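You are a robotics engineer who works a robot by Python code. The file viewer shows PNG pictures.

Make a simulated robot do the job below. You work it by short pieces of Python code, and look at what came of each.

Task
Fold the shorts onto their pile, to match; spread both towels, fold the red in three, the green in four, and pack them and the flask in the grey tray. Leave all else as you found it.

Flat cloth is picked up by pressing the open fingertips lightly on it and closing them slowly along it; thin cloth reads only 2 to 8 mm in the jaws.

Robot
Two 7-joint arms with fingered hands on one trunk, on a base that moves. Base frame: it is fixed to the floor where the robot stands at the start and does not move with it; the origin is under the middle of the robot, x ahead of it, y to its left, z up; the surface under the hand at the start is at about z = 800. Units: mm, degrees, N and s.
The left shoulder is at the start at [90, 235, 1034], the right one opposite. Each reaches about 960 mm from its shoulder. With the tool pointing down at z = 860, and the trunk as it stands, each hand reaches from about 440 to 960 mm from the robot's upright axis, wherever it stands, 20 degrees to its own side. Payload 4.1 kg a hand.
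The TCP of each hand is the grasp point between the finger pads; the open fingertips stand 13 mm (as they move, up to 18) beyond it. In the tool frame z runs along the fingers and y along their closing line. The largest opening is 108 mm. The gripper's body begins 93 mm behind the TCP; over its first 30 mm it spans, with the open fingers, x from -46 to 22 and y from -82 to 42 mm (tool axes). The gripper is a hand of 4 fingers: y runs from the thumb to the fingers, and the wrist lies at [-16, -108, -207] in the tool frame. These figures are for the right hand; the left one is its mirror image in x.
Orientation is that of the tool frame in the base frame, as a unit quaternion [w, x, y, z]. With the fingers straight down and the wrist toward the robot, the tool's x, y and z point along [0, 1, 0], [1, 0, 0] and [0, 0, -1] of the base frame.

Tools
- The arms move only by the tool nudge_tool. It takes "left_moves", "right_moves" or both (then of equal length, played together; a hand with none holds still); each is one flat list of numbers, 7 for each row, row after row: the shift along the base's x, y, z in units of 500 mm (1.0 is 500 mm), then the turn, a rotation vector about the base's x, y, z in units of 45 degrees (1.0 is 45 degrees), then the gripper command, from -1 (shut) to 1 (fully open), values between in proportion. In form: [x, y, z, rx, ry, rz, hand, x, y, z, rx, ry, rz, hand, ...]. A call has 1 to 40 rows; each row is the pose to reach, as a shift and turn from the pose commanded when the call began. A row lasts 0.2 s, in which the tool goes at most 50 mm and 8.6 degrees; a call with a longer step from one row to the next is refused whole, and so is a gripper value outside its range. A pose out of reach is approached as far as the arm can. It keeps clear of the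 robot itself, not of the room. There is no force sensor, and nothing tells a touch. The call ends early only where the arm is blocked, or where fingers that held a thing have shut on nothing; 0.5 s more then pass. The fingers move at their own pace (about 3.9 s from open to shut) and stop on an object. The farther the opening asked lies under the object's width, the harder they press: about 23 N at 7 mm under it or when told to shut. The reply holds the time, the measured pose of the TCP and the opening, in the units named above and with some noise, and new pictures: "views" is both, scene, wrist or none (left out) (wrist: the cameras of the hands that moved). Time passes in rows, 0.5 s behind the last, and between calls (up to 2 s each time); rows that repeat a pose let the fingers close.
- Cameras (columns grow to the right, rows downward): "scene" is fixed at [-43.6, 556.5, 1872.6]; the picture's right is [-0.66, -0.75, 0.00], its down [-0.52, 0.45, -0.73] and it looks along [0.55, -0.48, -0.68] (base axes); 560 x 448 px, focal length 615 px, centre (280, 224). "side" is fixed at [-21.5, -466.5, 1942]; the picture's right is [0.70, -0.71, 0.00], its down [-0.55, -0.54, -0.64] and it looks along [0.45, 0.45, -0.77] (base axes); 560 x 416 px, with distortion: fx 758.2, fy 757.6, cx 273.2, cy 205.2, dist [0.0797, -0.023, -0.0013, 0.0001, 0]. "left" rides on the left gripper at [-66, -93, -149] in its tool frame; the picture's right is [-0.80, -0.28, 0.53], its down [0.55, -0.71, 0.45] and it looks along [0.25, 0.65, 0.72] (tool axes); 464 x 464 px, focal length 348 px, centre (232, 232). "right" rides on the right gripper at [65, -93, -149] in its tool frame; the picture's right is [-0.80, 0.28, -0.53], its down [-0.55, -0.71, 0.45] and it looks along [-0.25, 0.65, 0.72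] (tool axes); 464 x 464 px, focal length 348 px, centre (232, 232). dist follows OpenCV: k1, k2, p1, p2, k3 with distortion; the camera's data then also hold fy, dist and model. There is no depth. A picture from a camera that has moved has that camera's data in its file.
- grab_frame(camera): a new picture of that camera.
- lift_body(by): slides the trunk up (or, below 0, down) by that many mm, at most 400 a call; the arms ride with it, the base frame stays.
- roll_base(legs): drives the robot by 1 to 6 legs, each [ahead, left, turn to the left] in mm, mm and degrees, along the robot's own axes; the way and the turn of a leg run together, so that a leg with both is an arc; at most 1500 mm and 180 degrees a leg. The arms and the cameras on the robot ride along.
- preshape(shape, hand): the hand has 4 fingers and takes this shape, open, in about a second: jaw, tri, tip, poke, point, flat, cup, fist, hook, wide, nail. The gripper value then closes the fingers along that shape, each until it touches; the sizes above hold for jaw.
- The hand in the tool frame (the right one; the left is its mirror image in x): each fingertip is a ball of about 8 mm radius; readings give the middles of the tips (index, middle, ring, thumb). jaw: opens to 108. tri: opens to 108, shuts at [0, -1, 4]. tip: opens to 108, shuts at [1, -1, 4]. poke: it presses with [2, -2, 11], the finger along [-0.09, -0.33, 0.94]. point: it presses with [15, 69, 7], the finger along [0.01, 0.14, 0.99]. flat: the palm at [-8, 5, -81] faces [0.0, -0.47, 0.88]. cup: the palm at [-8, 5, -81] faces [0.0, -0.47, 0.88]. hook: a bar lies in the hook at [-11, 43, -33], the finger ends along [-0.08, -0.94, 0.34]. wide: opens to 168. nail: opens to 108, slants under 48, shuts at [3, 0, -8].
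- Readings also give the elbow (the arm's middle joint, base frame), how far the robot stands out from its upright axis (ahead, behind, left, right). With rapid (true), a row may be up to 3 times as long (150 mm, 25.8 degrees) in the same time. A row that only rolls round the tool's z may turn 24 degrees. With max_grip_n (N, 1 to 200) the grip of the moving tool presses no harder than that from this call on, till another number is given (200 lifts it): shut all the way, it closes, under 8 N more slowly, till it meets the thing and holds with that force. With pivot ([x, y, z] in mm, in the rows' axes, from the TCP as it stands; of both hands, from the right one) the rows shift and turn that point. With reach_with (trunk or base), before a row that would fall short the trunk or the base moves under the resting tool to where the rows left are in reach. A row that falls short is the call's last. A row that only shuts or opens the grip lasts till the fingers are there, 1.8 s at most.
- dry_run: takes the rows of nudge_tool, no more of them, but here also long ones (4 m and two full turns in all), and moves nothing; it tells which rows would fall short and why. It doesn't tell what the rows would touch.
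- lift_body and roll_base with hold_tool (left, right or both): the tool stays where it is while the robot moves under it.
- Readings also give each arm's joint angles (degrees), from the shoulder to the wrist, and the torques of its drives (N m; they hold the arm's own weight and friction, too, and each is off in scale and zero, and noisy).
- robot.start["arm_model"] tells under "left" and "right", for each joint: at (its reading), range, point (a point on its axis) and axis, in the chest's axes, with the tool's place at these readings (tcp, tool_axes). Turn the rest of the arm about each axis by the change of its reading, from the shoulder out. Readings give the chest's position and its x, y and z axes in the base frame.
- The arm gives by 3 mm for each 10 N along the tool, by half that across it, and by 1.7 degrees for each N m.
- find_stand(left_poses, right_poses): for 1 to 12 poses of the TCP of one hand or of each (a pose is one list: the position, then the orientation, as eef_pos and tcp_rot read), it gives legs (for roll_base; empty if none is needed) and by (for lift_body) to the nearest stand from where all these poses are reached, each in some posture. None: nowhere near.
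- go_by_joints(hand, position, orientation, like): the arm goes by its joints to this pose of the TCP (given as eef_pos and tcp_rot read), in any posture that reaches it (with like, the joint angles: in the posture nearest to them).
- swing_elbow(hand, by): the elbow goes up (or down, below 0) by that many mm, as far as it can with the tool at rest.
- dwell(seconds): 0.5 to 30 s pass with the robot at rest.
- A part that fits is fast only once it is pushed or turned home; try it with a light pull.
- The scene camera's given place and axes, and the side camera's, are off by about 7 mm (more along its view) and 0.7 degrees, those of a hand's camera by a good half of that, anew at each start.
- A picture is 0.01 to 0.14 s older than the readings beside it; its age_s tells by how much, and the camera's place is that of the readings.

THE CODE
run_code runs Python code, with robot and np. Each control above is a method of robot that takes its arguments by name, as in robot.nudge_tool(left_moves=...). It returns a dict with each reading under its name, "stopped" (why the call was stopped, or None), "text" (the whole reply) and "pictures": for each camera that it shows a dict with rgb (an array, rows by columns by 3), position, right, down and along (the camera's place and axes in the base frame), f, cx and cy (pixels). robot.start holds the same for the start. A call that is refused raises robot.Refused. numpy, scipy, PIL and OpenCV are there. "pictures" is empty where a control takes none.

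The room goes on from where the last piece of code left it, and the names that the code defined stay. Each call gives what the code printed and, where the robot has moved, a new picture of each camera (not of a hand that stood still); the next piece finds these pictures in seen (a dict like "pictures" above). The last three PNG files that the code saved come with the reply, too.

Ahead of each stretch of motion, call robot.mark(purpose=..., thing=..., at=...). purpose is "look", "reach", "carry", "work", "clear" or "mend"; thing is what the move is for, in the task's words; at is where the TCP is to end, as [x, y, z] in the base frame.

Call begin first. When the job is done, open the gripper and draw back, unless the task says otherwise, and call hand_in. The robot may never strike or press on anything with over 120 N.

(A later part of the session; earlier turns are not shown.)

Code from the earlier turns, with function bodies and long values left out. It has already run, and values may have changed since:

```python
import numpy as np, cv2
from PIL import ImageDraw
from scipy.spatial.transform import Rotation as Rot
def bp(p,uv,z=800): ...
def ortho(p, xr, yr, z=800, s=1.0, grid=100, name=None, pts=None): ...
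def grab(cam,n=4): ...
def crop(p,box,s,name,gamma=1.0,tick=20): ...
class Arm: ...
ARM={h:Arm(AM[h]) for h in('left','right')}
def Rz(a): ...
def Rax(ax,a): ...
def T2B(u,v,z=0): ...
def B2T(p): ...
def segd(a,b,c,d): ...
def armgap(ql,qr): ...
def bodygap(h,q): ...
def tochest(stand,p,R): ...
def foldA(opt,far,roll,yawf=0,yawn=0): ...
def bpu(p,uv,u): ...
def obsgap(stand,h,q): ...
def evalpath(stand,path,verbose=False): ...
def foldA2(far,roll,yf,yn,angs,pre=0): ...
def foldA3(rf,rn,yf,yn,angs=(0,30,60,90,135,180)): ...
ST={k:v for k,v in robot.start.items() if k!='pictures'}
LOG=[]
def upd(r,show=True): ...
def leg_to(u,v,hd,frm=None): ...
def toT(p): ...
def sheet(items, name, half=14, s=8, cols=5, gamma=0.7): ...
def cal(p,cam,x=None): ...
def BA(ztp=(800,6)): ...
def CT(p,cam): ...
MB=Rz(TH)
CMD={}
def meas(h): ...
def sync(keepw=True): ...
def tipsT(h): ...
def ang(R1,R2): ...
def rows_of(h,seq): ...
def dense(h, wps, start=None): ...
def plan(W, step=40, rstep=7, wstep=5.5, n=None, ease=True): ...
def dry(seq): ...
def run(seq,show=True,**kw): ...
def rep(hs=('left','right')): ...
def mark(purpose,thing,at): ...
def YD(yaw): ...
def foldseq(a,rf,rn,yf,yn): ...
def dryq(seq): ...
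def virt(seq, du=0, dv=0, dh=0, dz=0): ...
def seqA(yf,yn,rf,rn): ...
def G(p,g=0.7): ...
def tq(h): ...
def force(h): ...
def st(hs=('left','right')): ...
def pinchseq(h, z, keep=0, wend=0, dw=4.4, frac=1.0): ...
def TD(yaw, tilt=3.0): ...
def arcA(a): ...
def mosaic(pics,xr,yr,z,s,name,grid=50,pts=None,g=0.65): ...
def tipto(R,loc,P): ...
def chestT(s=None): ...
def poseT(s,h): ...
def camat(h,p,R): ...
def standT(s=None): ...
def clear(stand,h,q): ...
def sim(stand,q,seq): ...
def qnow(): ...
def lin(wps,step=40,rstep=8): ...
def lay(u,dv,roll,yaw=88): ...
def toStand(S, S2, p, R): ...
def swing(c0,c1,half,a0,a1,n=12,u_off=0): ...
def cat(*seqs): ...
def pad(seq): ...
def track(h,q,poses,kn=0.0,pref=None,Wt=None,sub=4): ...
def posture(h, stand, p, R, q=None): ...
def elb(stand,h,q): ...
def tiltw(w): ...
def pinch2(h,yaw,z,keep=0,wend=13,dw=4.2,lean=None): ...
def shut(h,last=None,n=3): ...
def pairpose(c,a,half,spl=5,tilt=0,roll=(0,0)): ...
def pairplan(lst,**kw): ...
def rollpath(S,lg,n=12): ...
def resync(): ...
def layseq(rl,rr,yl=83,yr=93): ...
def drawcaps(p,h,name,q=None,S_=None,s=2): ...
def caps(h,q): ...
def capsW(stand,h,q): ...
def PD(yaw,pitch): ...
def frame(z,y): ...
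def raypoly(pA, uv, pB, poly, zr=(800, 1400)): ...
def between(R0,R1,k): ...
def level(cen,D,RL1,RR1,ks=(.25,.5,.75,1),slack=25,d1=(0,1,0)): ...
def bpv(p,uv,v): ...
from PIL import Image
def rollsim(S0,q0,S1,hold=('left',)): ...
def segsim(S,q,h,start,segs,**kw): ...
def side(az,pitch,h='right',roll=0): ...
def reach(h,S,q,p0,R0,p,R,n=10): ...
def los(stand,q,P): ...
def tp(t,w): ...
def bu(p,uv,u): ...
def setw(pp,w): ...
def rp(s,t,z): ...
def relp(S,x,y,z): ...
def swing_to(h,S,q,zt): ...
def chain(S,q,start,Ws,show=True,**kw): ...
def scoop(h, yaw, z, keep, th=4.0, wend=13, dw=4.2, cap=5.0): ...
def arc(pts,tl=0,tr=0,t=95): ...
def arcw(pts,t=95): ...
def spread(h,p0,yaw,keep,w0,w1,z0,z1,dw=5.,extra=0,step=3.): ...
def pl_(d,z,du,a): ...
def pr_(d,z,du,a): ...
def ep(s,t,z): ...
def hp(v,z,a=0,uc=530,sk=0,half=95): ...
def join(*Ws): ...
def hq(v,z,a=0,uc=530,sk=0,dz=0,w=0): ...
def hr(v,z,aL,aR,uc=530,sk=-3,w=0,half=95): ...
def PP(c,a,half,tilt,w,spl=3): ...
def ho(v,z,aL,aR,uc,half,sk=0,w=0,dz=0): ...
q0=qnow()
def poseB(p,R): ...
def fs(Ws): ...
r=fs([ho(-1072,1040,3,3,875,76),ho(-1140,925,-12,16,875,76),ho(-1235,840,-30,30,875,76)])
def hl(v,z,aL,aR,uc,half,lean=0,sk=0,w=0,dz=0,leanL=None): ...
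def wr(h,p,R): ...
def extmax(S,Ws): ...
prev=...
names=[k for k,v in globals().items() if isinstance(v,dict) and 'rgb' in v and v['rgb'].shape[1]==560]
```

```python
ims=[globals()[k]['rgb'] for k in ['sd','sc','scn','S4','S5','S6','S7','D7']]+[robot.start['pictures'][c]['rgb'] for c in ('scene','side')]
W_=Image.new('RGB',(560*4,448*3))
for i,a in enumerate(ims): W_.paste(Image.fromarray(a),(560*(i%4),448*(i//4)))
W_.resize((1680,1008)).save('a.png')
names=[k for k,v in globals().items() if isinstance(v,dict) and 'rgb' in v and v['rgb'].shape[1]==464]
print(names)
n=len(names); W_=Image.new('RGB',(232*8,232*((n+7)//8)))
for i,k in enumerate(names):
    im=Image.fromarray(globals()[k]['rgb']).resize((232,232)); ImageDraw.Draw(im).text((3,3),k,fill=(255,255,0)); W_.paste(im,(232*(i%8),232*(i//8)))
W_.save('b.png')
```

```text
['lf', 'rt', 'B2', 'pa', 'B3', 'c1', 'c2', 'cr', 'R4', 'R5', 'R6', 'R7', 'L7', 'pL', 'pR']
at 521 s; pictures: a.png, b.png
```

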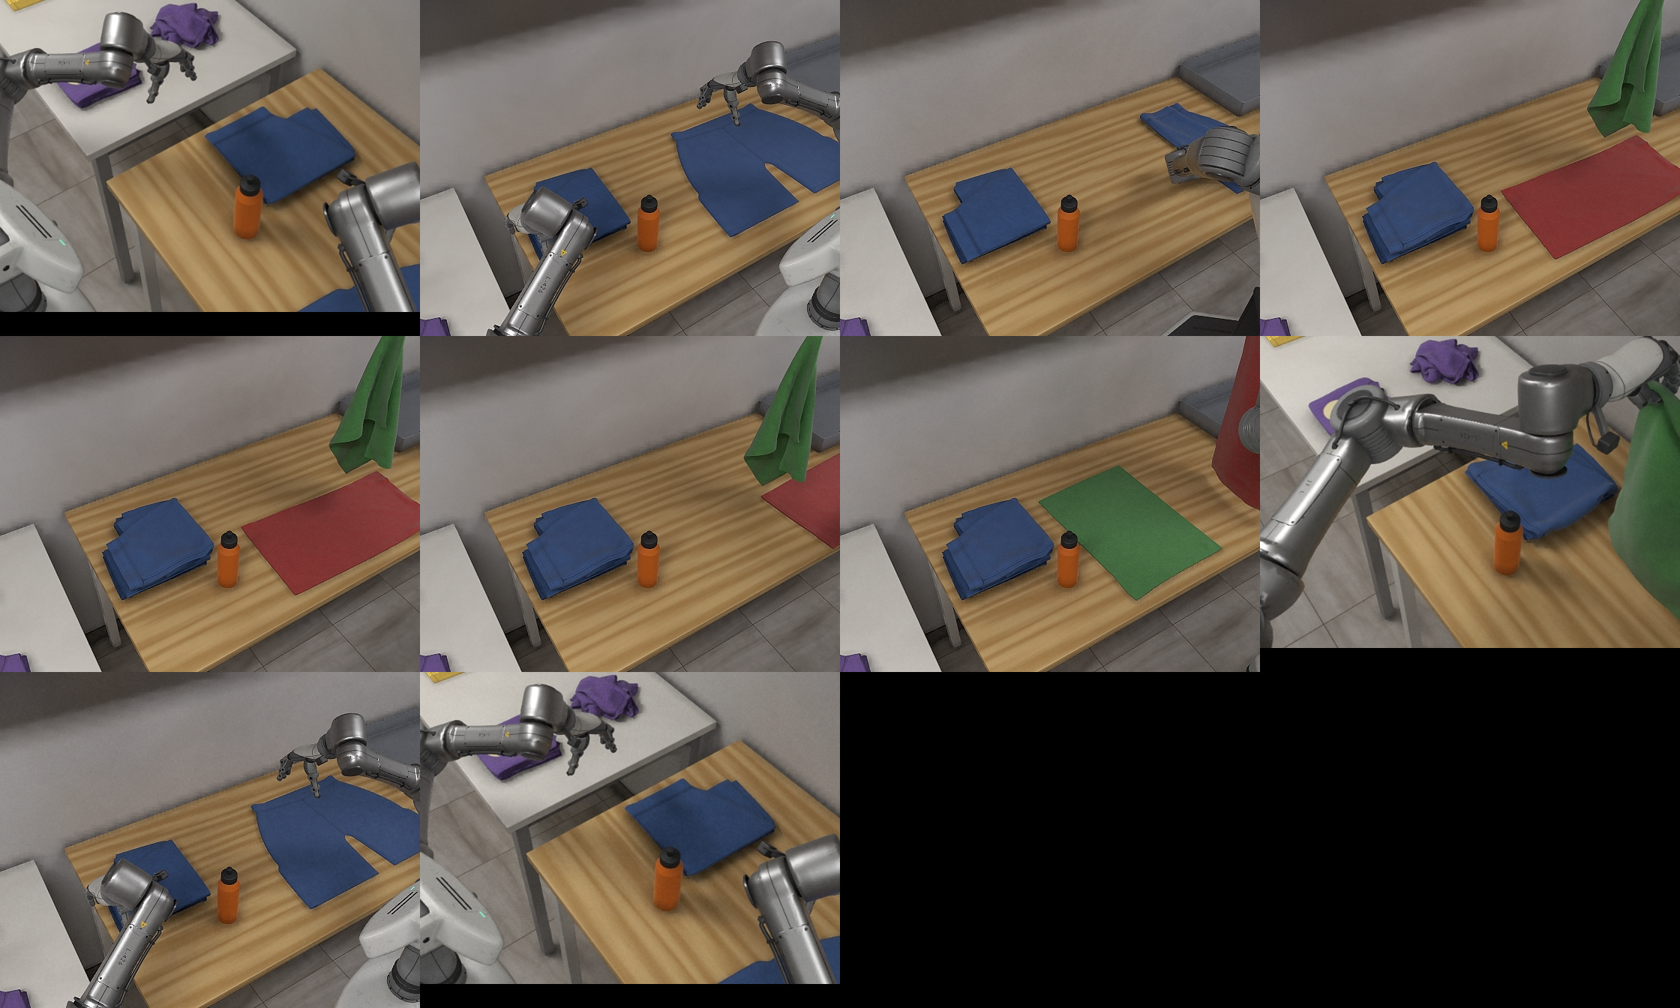

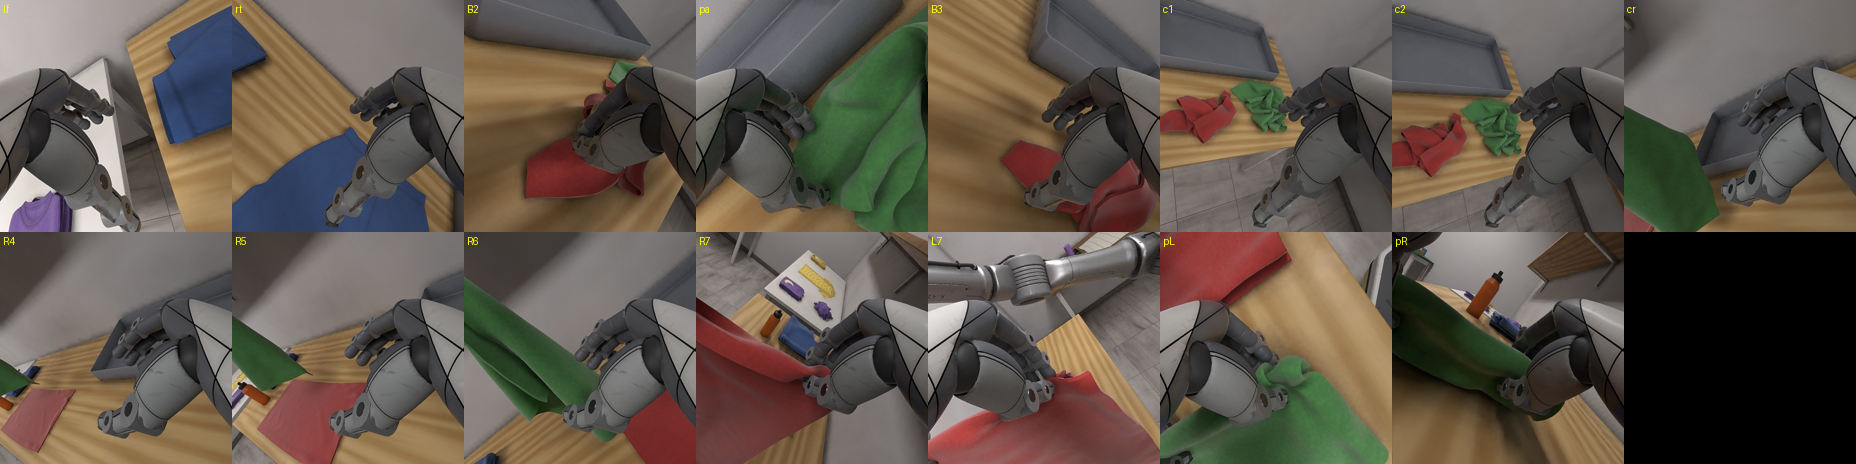

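```python
S=standT(); q0=qnow()
def ride(W,S_from,S_to):
    return {h:[(*toStand(S_from,S_to,p,R),w) for p,R,w in W[h]] for h in W}
def last(W): return {h:list(W[h][-1]) for h in W}
for S2,lam,dzb in (((140,-1140,13),8,80),((140,-1140,13),8,120),((140,-1140,13),0,120),((140,-1140,13),12,80)):
    Sa=(*S2,S[3]); Sb=(*S2,S[3]-dzb)
    Wh=hl(-1072,975+dzb,3,3,872,76,lam)
    W1=join(ho(-455,900,-20,22,560,76),ride(Wh,Sa,S))
    print(S2,lam,dzb,[W1[h][-1][0].round() for h in W1])
    q,_=chain(S,q0,CMD,[W1],step=35)
    Wl=hl(-1072,975,3,3,872,76,lam)
    q,_=chain(Sb,q,last(Wl),[join(hl(-1081,953,0,6,872,76,lam),hl(-1140,924,-10,14,872,76,lam)),join(hl(-1187,882,-20,24,872,76,lam),hl(-1235,838,-28,30,872,76,lam))],step=20)
```

```text
(140, -1140, 13) 8 80 [array([ 596., -423., 1055.]), array([ 745., -449., 1055.])]
     10 {'err': 0, 'table': 76, 'arms': 64, 'body': 283, 'flask': 185, 'ext': 675} [([84, 32, -58, 86, 105, -67, -38], [389, -42, 1196]), ([78, 38, -47, 65, 95, -73, -41], [411, -709, 1179])]
     6 {'err': 0, 'table': 159, 'arms': 64, 'body': 312, 'flask': 729, 'ext': 673} [([89, 20, -67, 81, 94, -68, -28], [553, -813, 1121]), ([66, 45, -39, 70, 102, -68, -52], [642, -1458, 1042])]
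     8 {'err': 0, 'table': 75, 'arms': 65, 'body': 225, 'flask': 813, 'ext': 695} [([94, -4, -77, 56, 87, -73, -26], [550, -982, 1099]), ([52, 45, -24, 58, 116, -73, -79], [609, -1495, 976])]
(140, -1140, 13) 8 120 [array([ 596., -423., 1095.]), array([ 745., -449., 1095.])]
     11 {'err': 0, 'table': 76, 'arms': 64, 'body': 283, 'flask': 189, 'ext': 680} [([87, 32, -56, 84, 106, -70, -37], [390, -47, 1218]), ([82, 38, -46, 63, 96, -76, -41], [413, -703, 1202])]
     6 {'err': 0, 'table': 140, 'arms': 64, 'body': 310, 'flask': 729, 'ext': 677} [([91, 21, -65, 80, 96, -71, -28], [553, -816, 1103]), ([69, 45, -38, 70, 103, -70, -50], [646, -1457, 1022])]
     8 {'err': 0, 'table': 70, 'arms': 65, 'body': 227, 'flask': 813, 'ext': 693} [([97, -3, -75, 57, 89, -76, -25], [551, -980, 1082]), ([53, 47, -24, 61, 117, -74, -74], [611, -1504, 951])]
(140, -1140, 13) 0 120 [array([ 596., -423., 1095.]), array([ 745., -449., 1095.])]
     11 {'err': 0, 'table': 76, 'arms': 65, 'body': 283, 'flask': 190, 'ext': 706} [([88, 29, -54, 75, 112, -77, -38], [395, -72, 1220]), ([86, 33, -45, 49, 101, -82, -45], [420, -666, 1218])]
     6 {'err': 0, 'table': 153, 'arms': 69, 'body': 297, 'flask': 751, 'ext': 704} [([92, 17, -62, 70, 103, -78, -32], [557, -843, 1102]), ([72, 42, -38, 60, 107, -77, -50], [655, -1430, 1035])]
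     8 {'err': 0, 'table': 74, 'arms': 67, 'body': 194, 'flask': 841, 'ext': 722} [([99, -11, -71, 36, 95, -83, -38], [534, -1034, 1080]), ([58, 45, -25, 52, 118, -79, -71], [625, -1483, 964])]
(140, -1140, 13) 12 80 [array([ 596., -423., 1055.]), array([ 745., -449., 1055.])]
     10 {'err': 0, 'table': 76, 'arms': 60, 'body': 283, 'flask': 184, 'ext': 662} [([83, 34, -59, 90, 101, -63, -37], [386, -31, 1196]), ([77, 39, -47, 70, 92, -70, -40], [406, -722, 1172])]
     6 {'err': 0, 'table': 154, 'arms': 61, 'body': 317, 'flask': 719, 'ext': 660} [([88, 22, -68, 86, 90, -65, -25], [550, -802, 1120]), ([64, 46, -39, 75, 100, -65, -52], [638, -1470, 1037])]
     8 {'err': 0, 'table': 75, 'arms': 63, 'body': 234, 'flask': 801, 'ext': 681} [([93, -2, -79, 62, 83, -70, -21], [554, -966, 1100]), ([50, 46, -24, 61, 116, -71, -81], [602, -1505, 969])]
at 521 s; pictures: none, as the robot has not moved
```

```python
for S2,lam in (((140,-1140,13),10),((140,-1150,12),10),((140,-1150,12),13),((130,-1160,12),13)):
    Sa=(*S2,S[3])
    Wh=hl(-1072,1045,3,3,872,76,lam)
    W1=join(ho(-455,900,-20,22,560,76),ride(Wh,Sa,S))
    print(S2,lam,[W1[h][-1][0].round() for h in W1])
    q,_=chain(S,q0,CMD,[W1],step=35)
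    q,_=chain(Sa,q,last(Wh),[join(hl(-1081,953,0,6,872,76,lam),hl(-1140,924,-10,14,872,76,lam)),join(hl(-1187,882,-20,24,872,76,lam),hl(-1235,838,-28,30,872,76,lam))],step=20)
```

```text
(140, -1140, 13) 10 [array([ 596., -423., 1045.]), array([ 745., -449., 1045.])]
     9 {'err': 0, 'table': 78, 'arms': 62, 'body': 284, 'flask': 183, 'ext': 668} [([83, 33, -59, 88, 103, -64, -38], [387, -36, 1191]), ([77, 39, -48, 68, 93, -70, -41], [408, -717, 1170])]
     9 {'err': 0, 'table': 173, 'arms': 62, 'body': 309, 'flask': 733, 'ext': 667} [([82, 19, -71, 83, 86, -62, -28], [549, -809, 1151]), ([60, 42, -40, 70, 100, -62, -58], [632, -1459, 1081])]
     8 {'err': 0, 'table': 75, 'arms': 64, 'body': 215, 'flask': 813, 'ext': 705} [([86, -7, -82, 53, 80, -67, -25], [543, -986, 1128]), ([50, 40, -25, 48, 116, -73, -91], [607, -1471, 1029])]
(140, -1150, 12) 10 [array([ 598., -401., 1045.]), array([ 748., -425., 1045.])]
     10 {'err': 0, 'table': 77, 'arms': 61, 'body': 282, 'flask': 181, 'ext': 674} [([82, 35, -59, 90, 103, -64, -38], [382, -19, 1191]), ([78, 36, -48, 65, 93, -70, -41], [413, -696, 1173])]
     9 {'err': 0, 'table': 173, 'arms': 62, 'body': 318, 'flask': 733, 'ext': 673} [([81, 22, -71, 85, 86, -62, -27], [550, -807, 1150]), ([61, 40, -41, 68, 99, -62, -58], [632, -1459, 1081])]
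     8 {'err': 0, 'table': 75, 'arms': 64, 'body': 230, 'flask': 812, 'ext': 707} [([85, -4, -82, 58, 79, -67, -23], [551, -979, 1128]), ([52, 38, -25, 47, 115, -73, -91], [608, -1473, 1030])]
(140, -1150, 12) 13 [array([ 598., -401., 1045.]), array([ 748., -425., 1045.])]
     10 {'err': 0, 'table': 77, 'arms': 59, 'body': 282, 'flask': 180, 'ext': 664} [([82, 36, -59, 93, 100, -62, -37], [380, -11, 1190]), ([77, 37, -48, 69, 91, -68, -40], [410, -707, 1168])]
     9 {'err': 0, 'table': 173, 'arms': 60, 'body': 321, 'flask': 726, 'ext': 663} [([81, 23, -72, 88, 82, -60, -25], [548, -800, 1149]), ([60, 41, -41, 72, 98, -59, -58], [628, -1468, 1077])]
     8 {'err': 0, 'table': 75, 'arms': 63, 'body': 236, 'flask': 804, 'ext': 701} [([85, -2, -83, 63, 75, -66, -19], [553, -968, 1126]), ([50, 39, -25, 51, 115, -70, -92], [601, -1483, 1024])]
(130, -1160, 12) 13 [array([ 609., -393., 1045.]), array([ 759., -417., 1045.])]
     10 {'err': 0, 'table': 77, 'arms': 59, 'body': 283, 'flask': 181, 'ext': 676} [([82, 36, -59, 90, 101, -63, -40], [380, -11, 1190]), ([79, 35, -49, 64, 91, -68, -42], [415, -688, 1172])]
     9 {'err': 0, 'table': 173, 'arms': 60, 'body': 322, 'flask': 737, 'ext': 675} [([81, 23, -71, 86, 83, -60, -28], [538, -808, 1149]), ([62, 39, -41, 67, 98, -60, -59], [624, -1461, 1081])]
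     8 {'err': 0, 'table': 75, 'arms': 63, 'body': 237, 'flask': 812, 'ext': 709} [([85, -2, -82, 61, 76, -66, -21], [543, -975, 1126]), ([53, 37, -25, 45, 114, -71, -94], [602, -1473, 1032])]
at 521 s; pictures: none, as the robot has not moved
```

```python
S=standT(); S2=(140,-1150,12,S[3]); lam=12
Wh=hl(-1068,1045,3,3,872,76,lam)
W1=join(ho(-452,905,-20,22,558,76),ride(Wh,S2,S))
s=plan(W1,step=28); print(len(s['left']),dryq(s))
mark('carry','green towel',[872,-1235,838])
run(s)
pS=grab('scene');pL=grab('left');pR=grab('right')
crop(pS,(360,90,560,290),5,'a.png',0.7)
Image.fromarray(np.hstack([G(pL,.7)['rgb'],G(pR,.7)['rgb']])).resize((1392,696),Image.LANCZOS).save('w.png')
```

```text
11 every row is in reach
t 523.6 chest z 1179.7
  left [ 600.  -396.4 1045.9] err [1.5 1.  0.9] 0.4deg w 10.3 q [ 82.  37. -59.  93. 102. -62. -37.] elb [ 378.5   -5.7 1195. ]
  right [ 748.5 -420.8 1046.8] err [-0.2  0.2  1.8] 0.3deg w 8.0 q [ 78.  38. -49.  71.  91. -68. -38.] elb [ 411.6 -708.3 1174. ]
at 525 s; pictures: scene, right, left, side, a.png, w.png
```

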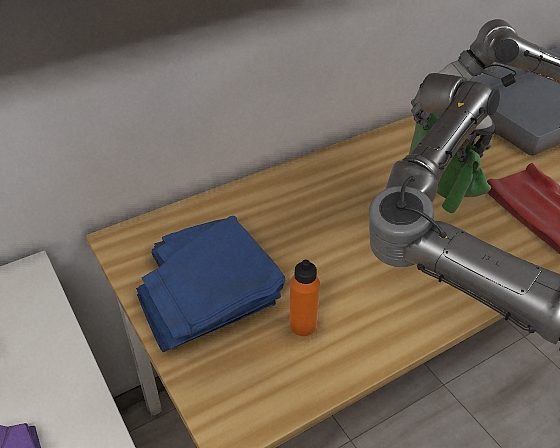

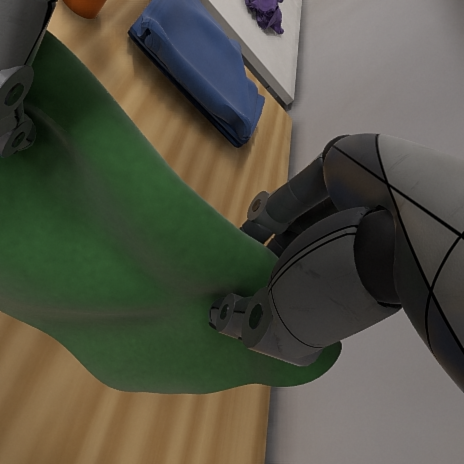

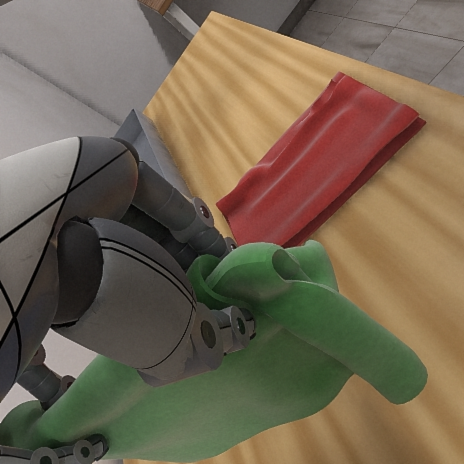

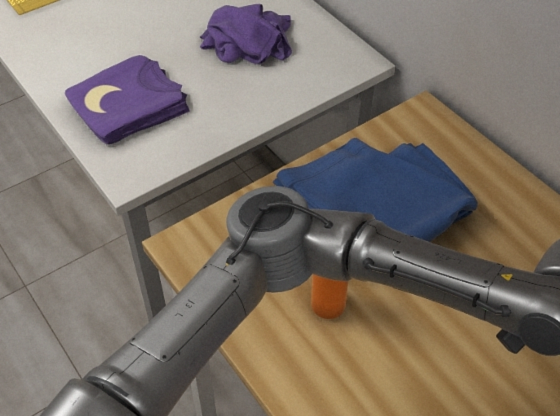

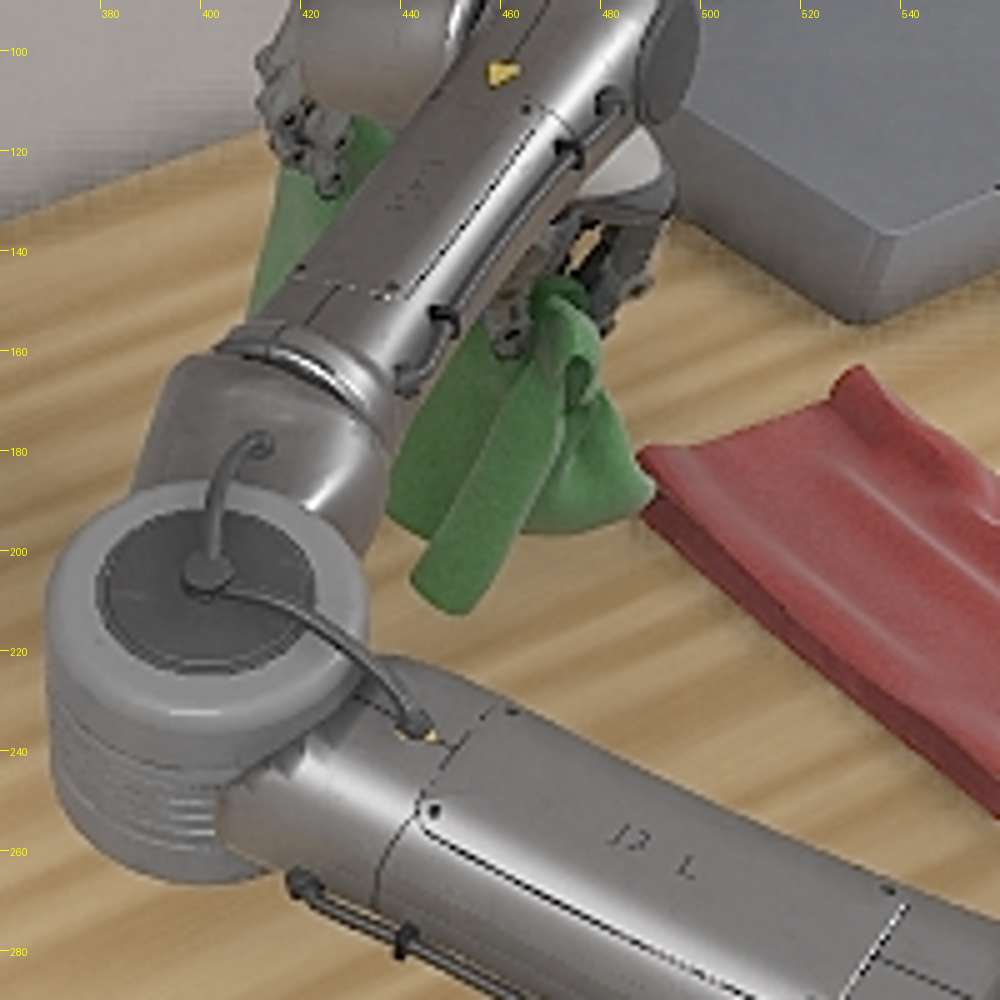

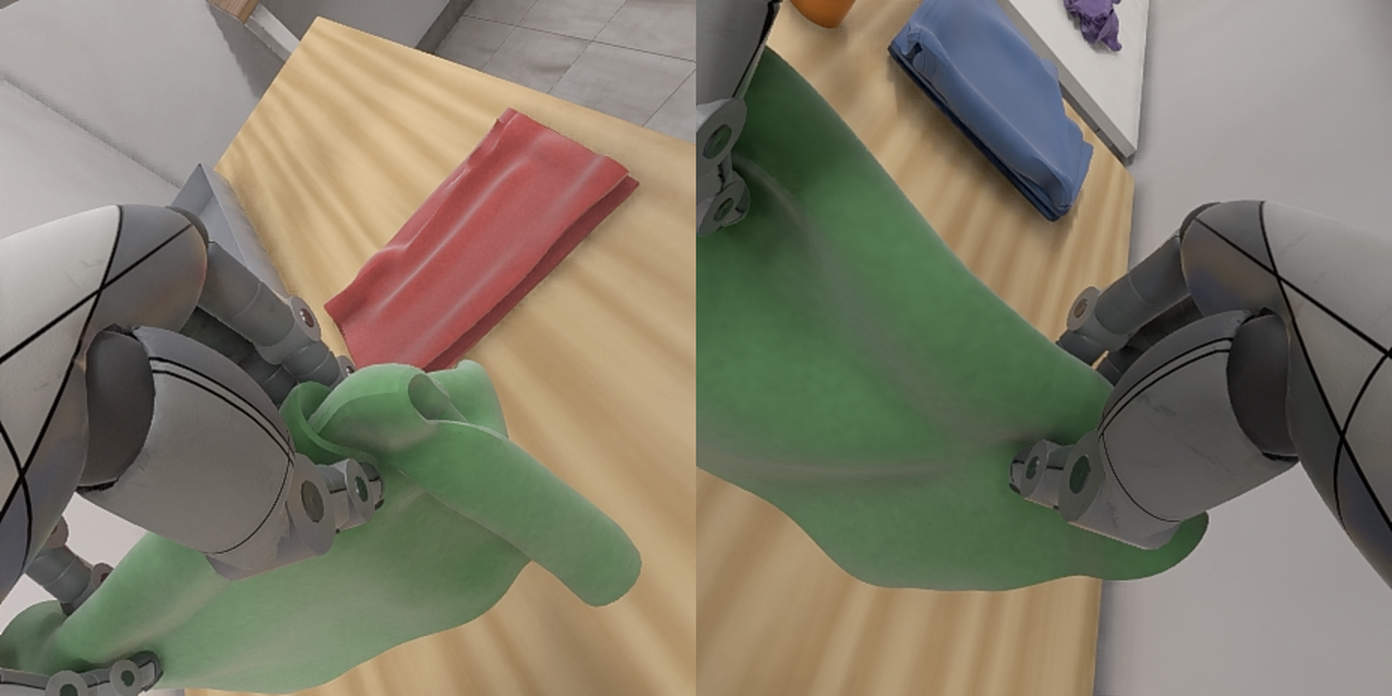

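```python
lg=leg_to(140,-1150,12); print(lg, [np.round(x) for x in rollpath(standT(),lg,6)])
r=robot.roll_base(legs=[lg]); upd(r); sync()
print(r['text'][:200]); print(standT())
pS=grab('scene');pL=grab('left');pR=grab('right')
Image.fromarray(np.hstack([G(pL,.7)['rgb'],G(pR,.7)['rgb']])).resize((1392,696),Image.LANCZOS).save('w.png')
mosaic([('left',pL),('right',pR)],(650,1100),(-1450,-780),805,1.2,'m.png')
```

```text
[99.56715646535861, -794.9134249917015, 9.0] [array([ -37., -507.,    5., 1180.]), array([  -8., -637.,    6., 1180.]), array([  24., -767.,    8., 1180.]), array([  59., -896.,    9., 1180.]), array([   98., -1023.,    10.,  1180.]), array([  140., -1150.,    12.,  1180.])]
t 530.4 stopped None | base [-60.0, -1160.0, 1.1] chest z 1179.7
  left T [  794.1 -1083.5  1045.9] w 10.1 q [81.9, 37.4, -59.2, 93.3, 101.7, -61.9, -36.9]
  right T [  944.5 -1087.5  1046.8] w 8.2 q [77.7, 37.6, -49.3, 70.8, 91.1, -67.9, -38.0]
t: 530.4
left_eef_pos: [598.1, -1202.9, 1045.9]
left_tcp_rot: [0.039, 0.99, -0.098, 0.099]
left_grip_width: 10.1
left_shape: jaw
left_fingertips: [[-8.3, 14.4, 5.0], [9.9, 15.6, 4.6], [28.2, 12.5, 0.9
(np.float64(138.31854512358836), np.float64(-1153.2857321908104), 10.9, 1179.7)
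at 532 s; pictures: scene, right, left, side, w.png, m.png
```

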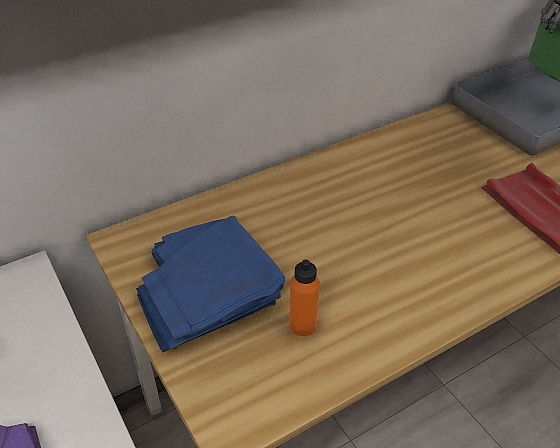

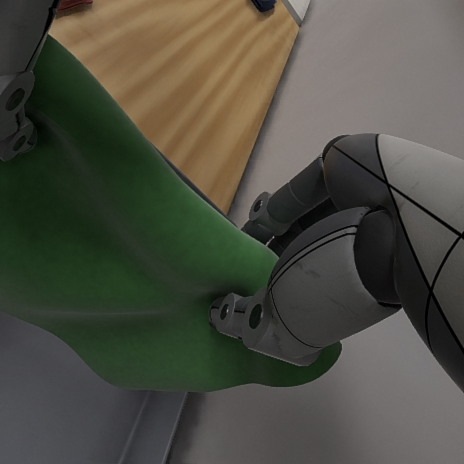

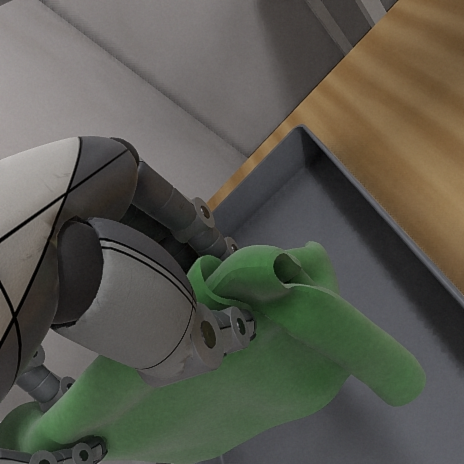

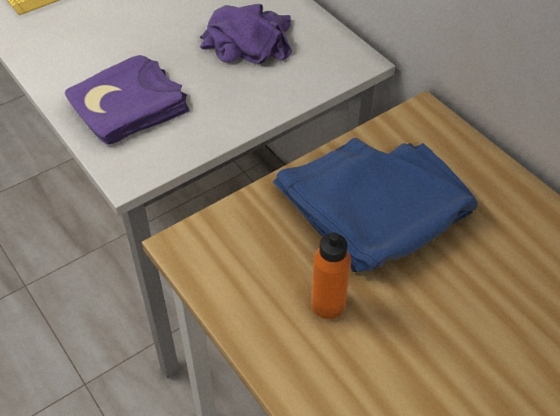

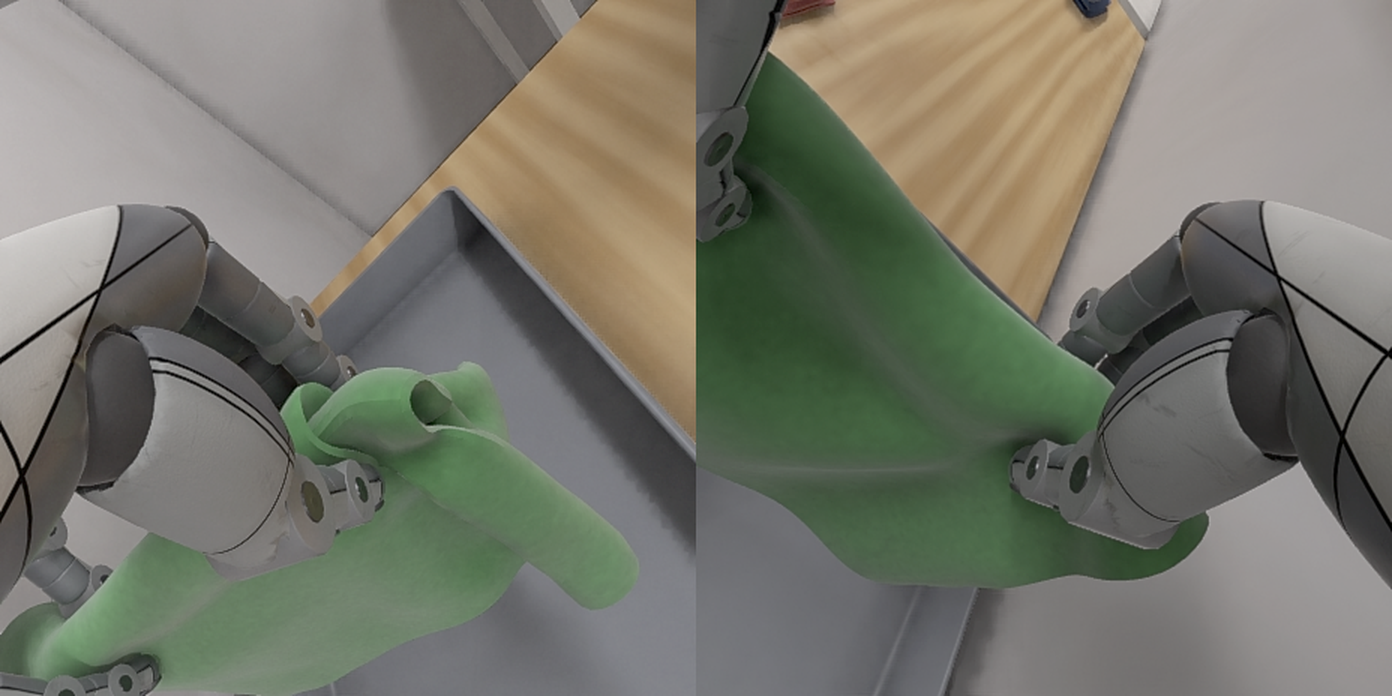

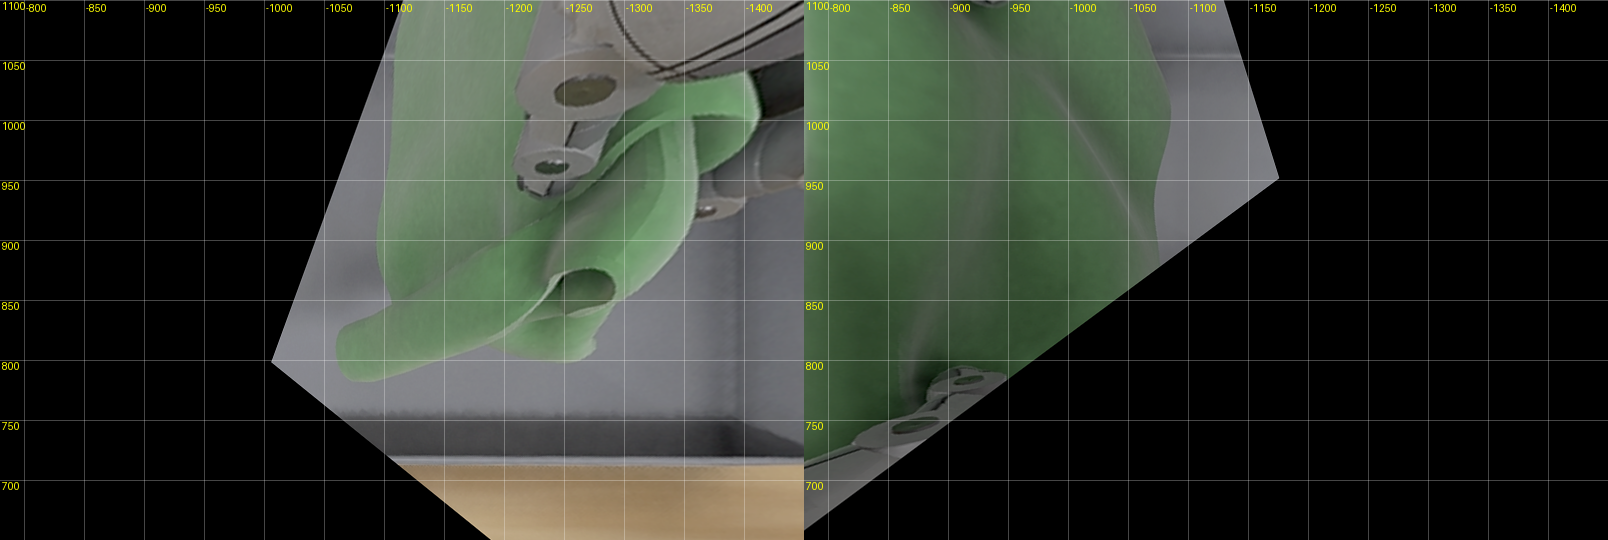

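```python
crop(pL,(200,100,464,400),3.5,'a.png',0.55)
crop(pR,(60,360,260,464),5,'b.png',0.55)
L_=CT(pL,'left');R_=CT(pR,'right')
print('cam',L_['position'],R_['position'])
print('near right floor corner',bp(L_,(306,166),805),'rim corner',bp(L_,(302,125),865))
S=standT(); q0=qnow()
for uc,lam,vf in ((884,12,-1230),(884,15,-1230),(884,15,-1215)):
    print(uc,lam,vf)
    q,_=chain(S,q0,CMD,[join(hl(-1050,975,3,3,uc,76,lam),hl(-1060,940,0,6,uc,76,lam),hl(vf+95,924,-10,14,uc,76,lam)),join(hl(vf+48,882,-20,24,uc,76,lam),hl(vf,838,-28,30,uc,76,lam))],step=20)
print(np.linalg.norm(np.diff(ARM['left'].fk(q0['left'])[2],axis=0),axis=1))
```

```text
cam [ 701.7 -983.5 1171. ] [  848.  -1189.9  1175. ]
near right floor corner [  751.8 -1389.5   805. ] rim corner [  714. -1389.   865.]
884 12 -1230
     11 {'err': 0, 'table': 173, 'arms': 60, 'body': 323, 'flask': 718, 'ext': 691} [([80, 24, -71, 85, 84, -61, -28], [551, -805, 1150]), ([64, 36, -42, 63, 99, -61, -61], [632, -1445, 1088])]
     8 {'err': 0, 'table': 75, 'arms': 63, 'body': 239, 'flask': 809, 'ext': 719} [([84, -1, -82, 59, 77, -66, -23], [555, -973, 1127]), ([57, 34, -25, 37, 114, -74, -97], [617, -1448, 1047])]
884 15 -1230
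     11 {'err': 0, 'table': 173, 'arms': 58, 'body': 326, 'flask': 710, 'ext': 681} [([79, 25, -72, 88, 80, -59, -26], [549, -798, 1146]), ([62, 38, -42, 67, 98, -59, -61], [629, -1455, 1083])]
     8 {'err': 0, 'table': 75, 'arms': 62, 'body': 244, 'flask': 801, 'ext': 713} [([84, 0, -83, 64, 72, -65, -19], [557, -963, 1124]), ([54, 35, -26, 42, 114, -71, -97], [610, -1462, 1037])]
884 15 -1215
     11 {'err': 0, 'table': 173, 'arms': 58, 'body': 331, 'flask': 710, 'ext': 681} [([79, 26, -71, 89, 80, -59, -27], [545, -786, 1146]), ([63, 36, -43, 66, 97, -58, -60], [631, -1444, 1084])]
     8 {'err': 0, 'table': 75, 'arms': 62, 'body': 253, 'flask': 789, 'ext': 712} [([83, 2, -83, 67, 71, -65, -18], [559, -946, 1123]), ([54, 34, -26, 43, 114, -70, -96], [610, -1456, 1035])]
[ 73.6 114.9 269.8 110.2 233.8  55. ]
at 532 s; pictures: a.png, b.png
```

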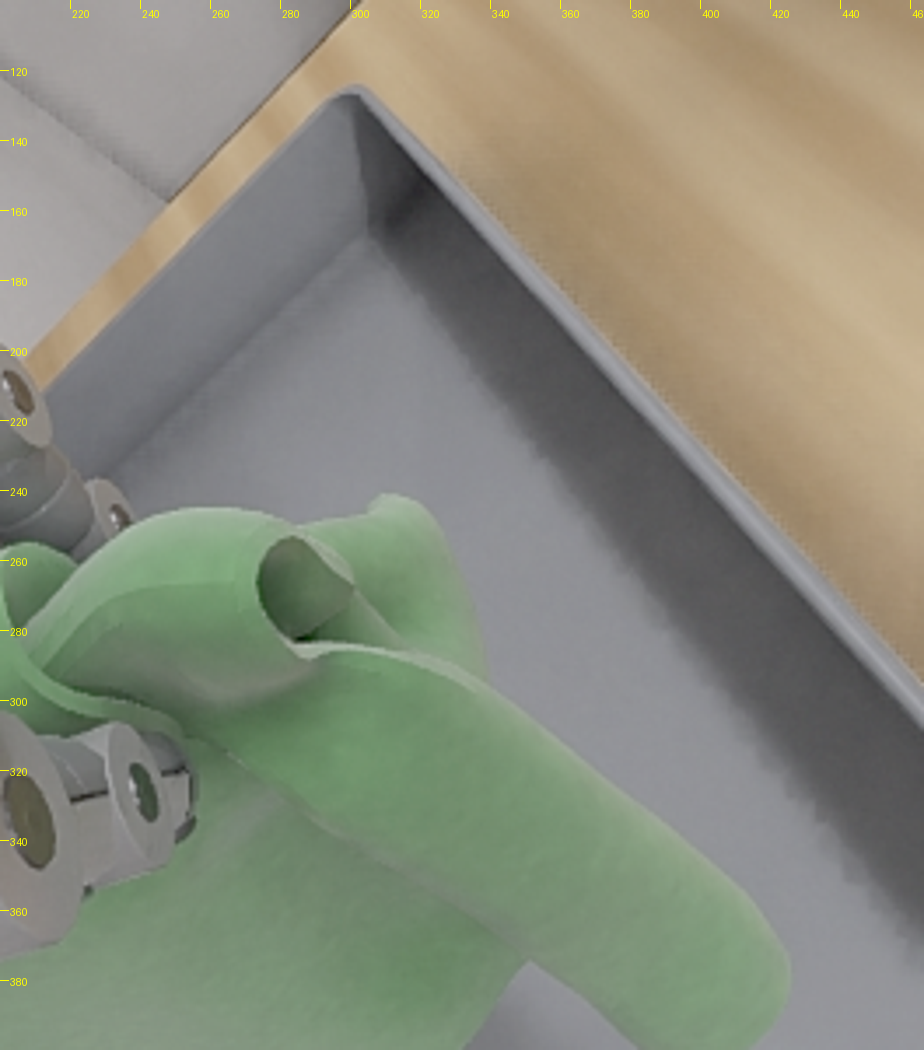

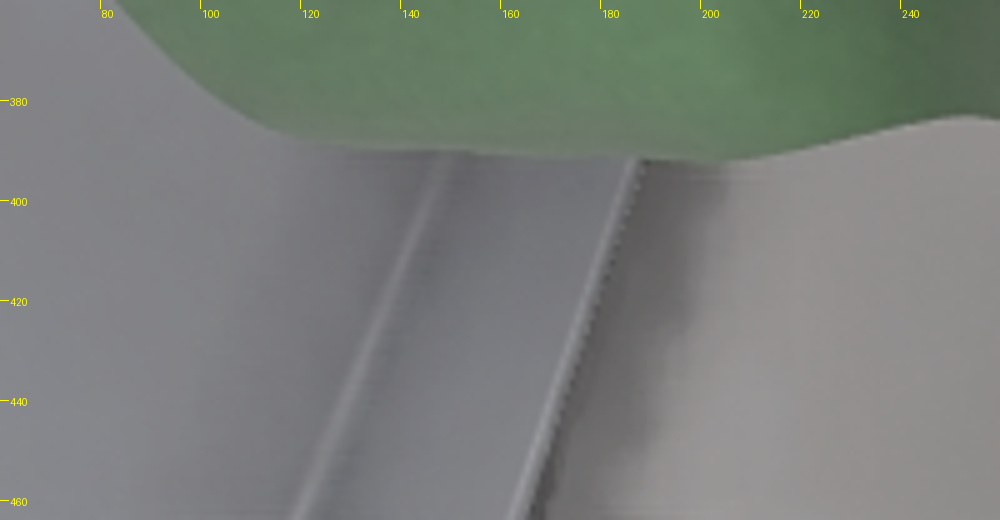

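```python
uc,lam,vf=881,14,-1230
sA=plan(join(hl(-1056,985,3,3,uc,76,lam),hl(-1062,943,0,6,uc,76,lam),hl(-1100,932,-5,10,uc,76,lam),hl(vf+88,921,-11,15,uc,76,lam)),step=22)
save={h:list(CMD[h]) for h in CMD}
for h in sA: CMD[h]=list(sA[h][-1])
sB=plan(join(hl(vf+46,882,-20,24,uc,76,lam),hl(vf,841,-28,30,uc,76,lam)),step=20)
CMD.update(save)
print(len(sA['left']),len(sB['left']),dryq(cat(sA,sB)))
run(sA)
pL=grab('left');pR=grab('right')
Image.fromarray(np.hstack([G(pL,.6)['rgb'],G(pR,.6)['rgb']])).resize((1392,696),Image.LANCZOS).save('w.png')
```

```text
10 7 every row is in reach
t 534.9 chest z 1180.2
  left [  805.2 -1141.8   920.6] err [ 0.2  0.2 -0.4] 0.3deg w 8.8 q [ 81.  24. -73.  88.  81. -59. -24.] elb [ 549.9 -804.1 1154. ]
  right [  956.6 -1142.    920.7] err [-0.4 -0.  -0.3] 0.1deg w 8.4 q [ 61.  39. -42.  68.  99. -59. -61.] elb [  622.3 -1464.4  1081. ]
at 535 s; pictures: scene, right, left, side, w.png
```

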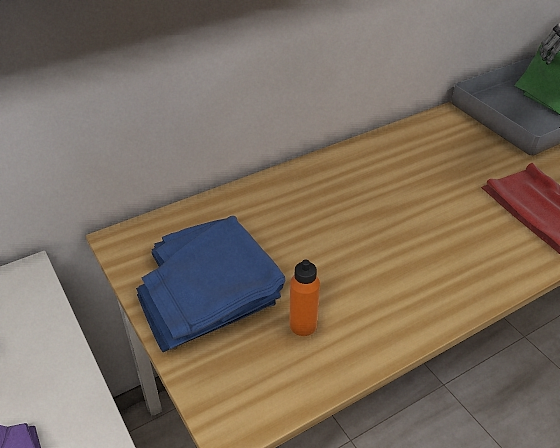

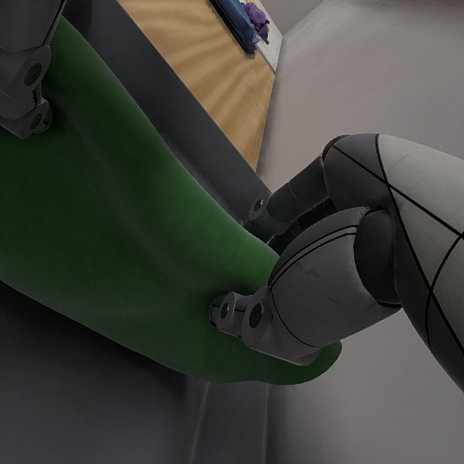

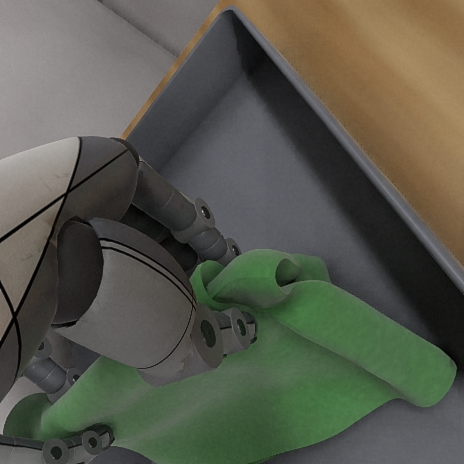

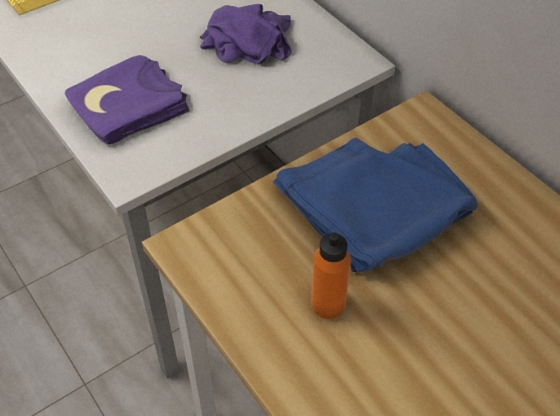

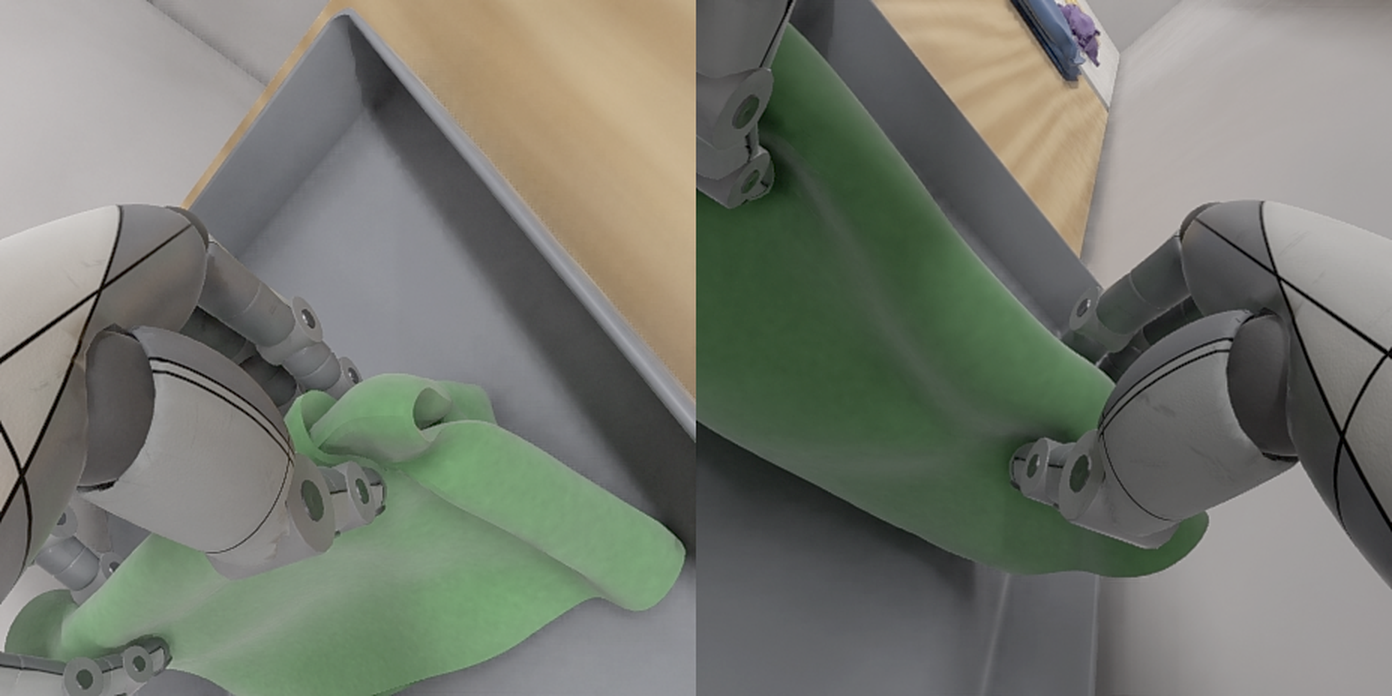

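```python
L_=CT(pL,'left')
crop(pL,(180,220,464,464),3.5,'a.png',0.55)
for uv in ((322,259),(328,280),(300,256),(450,375),(425,405)):
    print(uv,[bp(L_,uv,z).round() for z in (808,830,860)])
pS=grab('scene'); crop(pS,(440,20,560,160),7,'b.png',0.6)
S_=CT(pS,'scene')
mosaic([('left',pL),('scene',pS)],(680,1100),(-1300,-950),808,1.8,'m.png')
```

```text
(322, 259) [array([  786., -1175.,   808.]), array([  778., -1167.,   830.]), array([  768., -1156.,   860.])]
(328, 280) [array([  791., -1159.,   808.]), array([  783., -1152.,   830.]), array([  772., -1143.,   860.])]
(300, 256) [array([  800., -1188.,   808.]), array([  792., -1179.,   830.]), array([  780., -1166.,   860.])]
(450, 375) [array([  757., -1070.,   808.]), array([  752., -1071.,   830.]), array([  745., -1072.,   860.])]
(425, 405) [array([  780., -1061.,   808.]), array([  773., -1063.,   830.]), array([  763., -1065.,   860.])]
at 535 s; pictures: a.png, b.png, m.png
```

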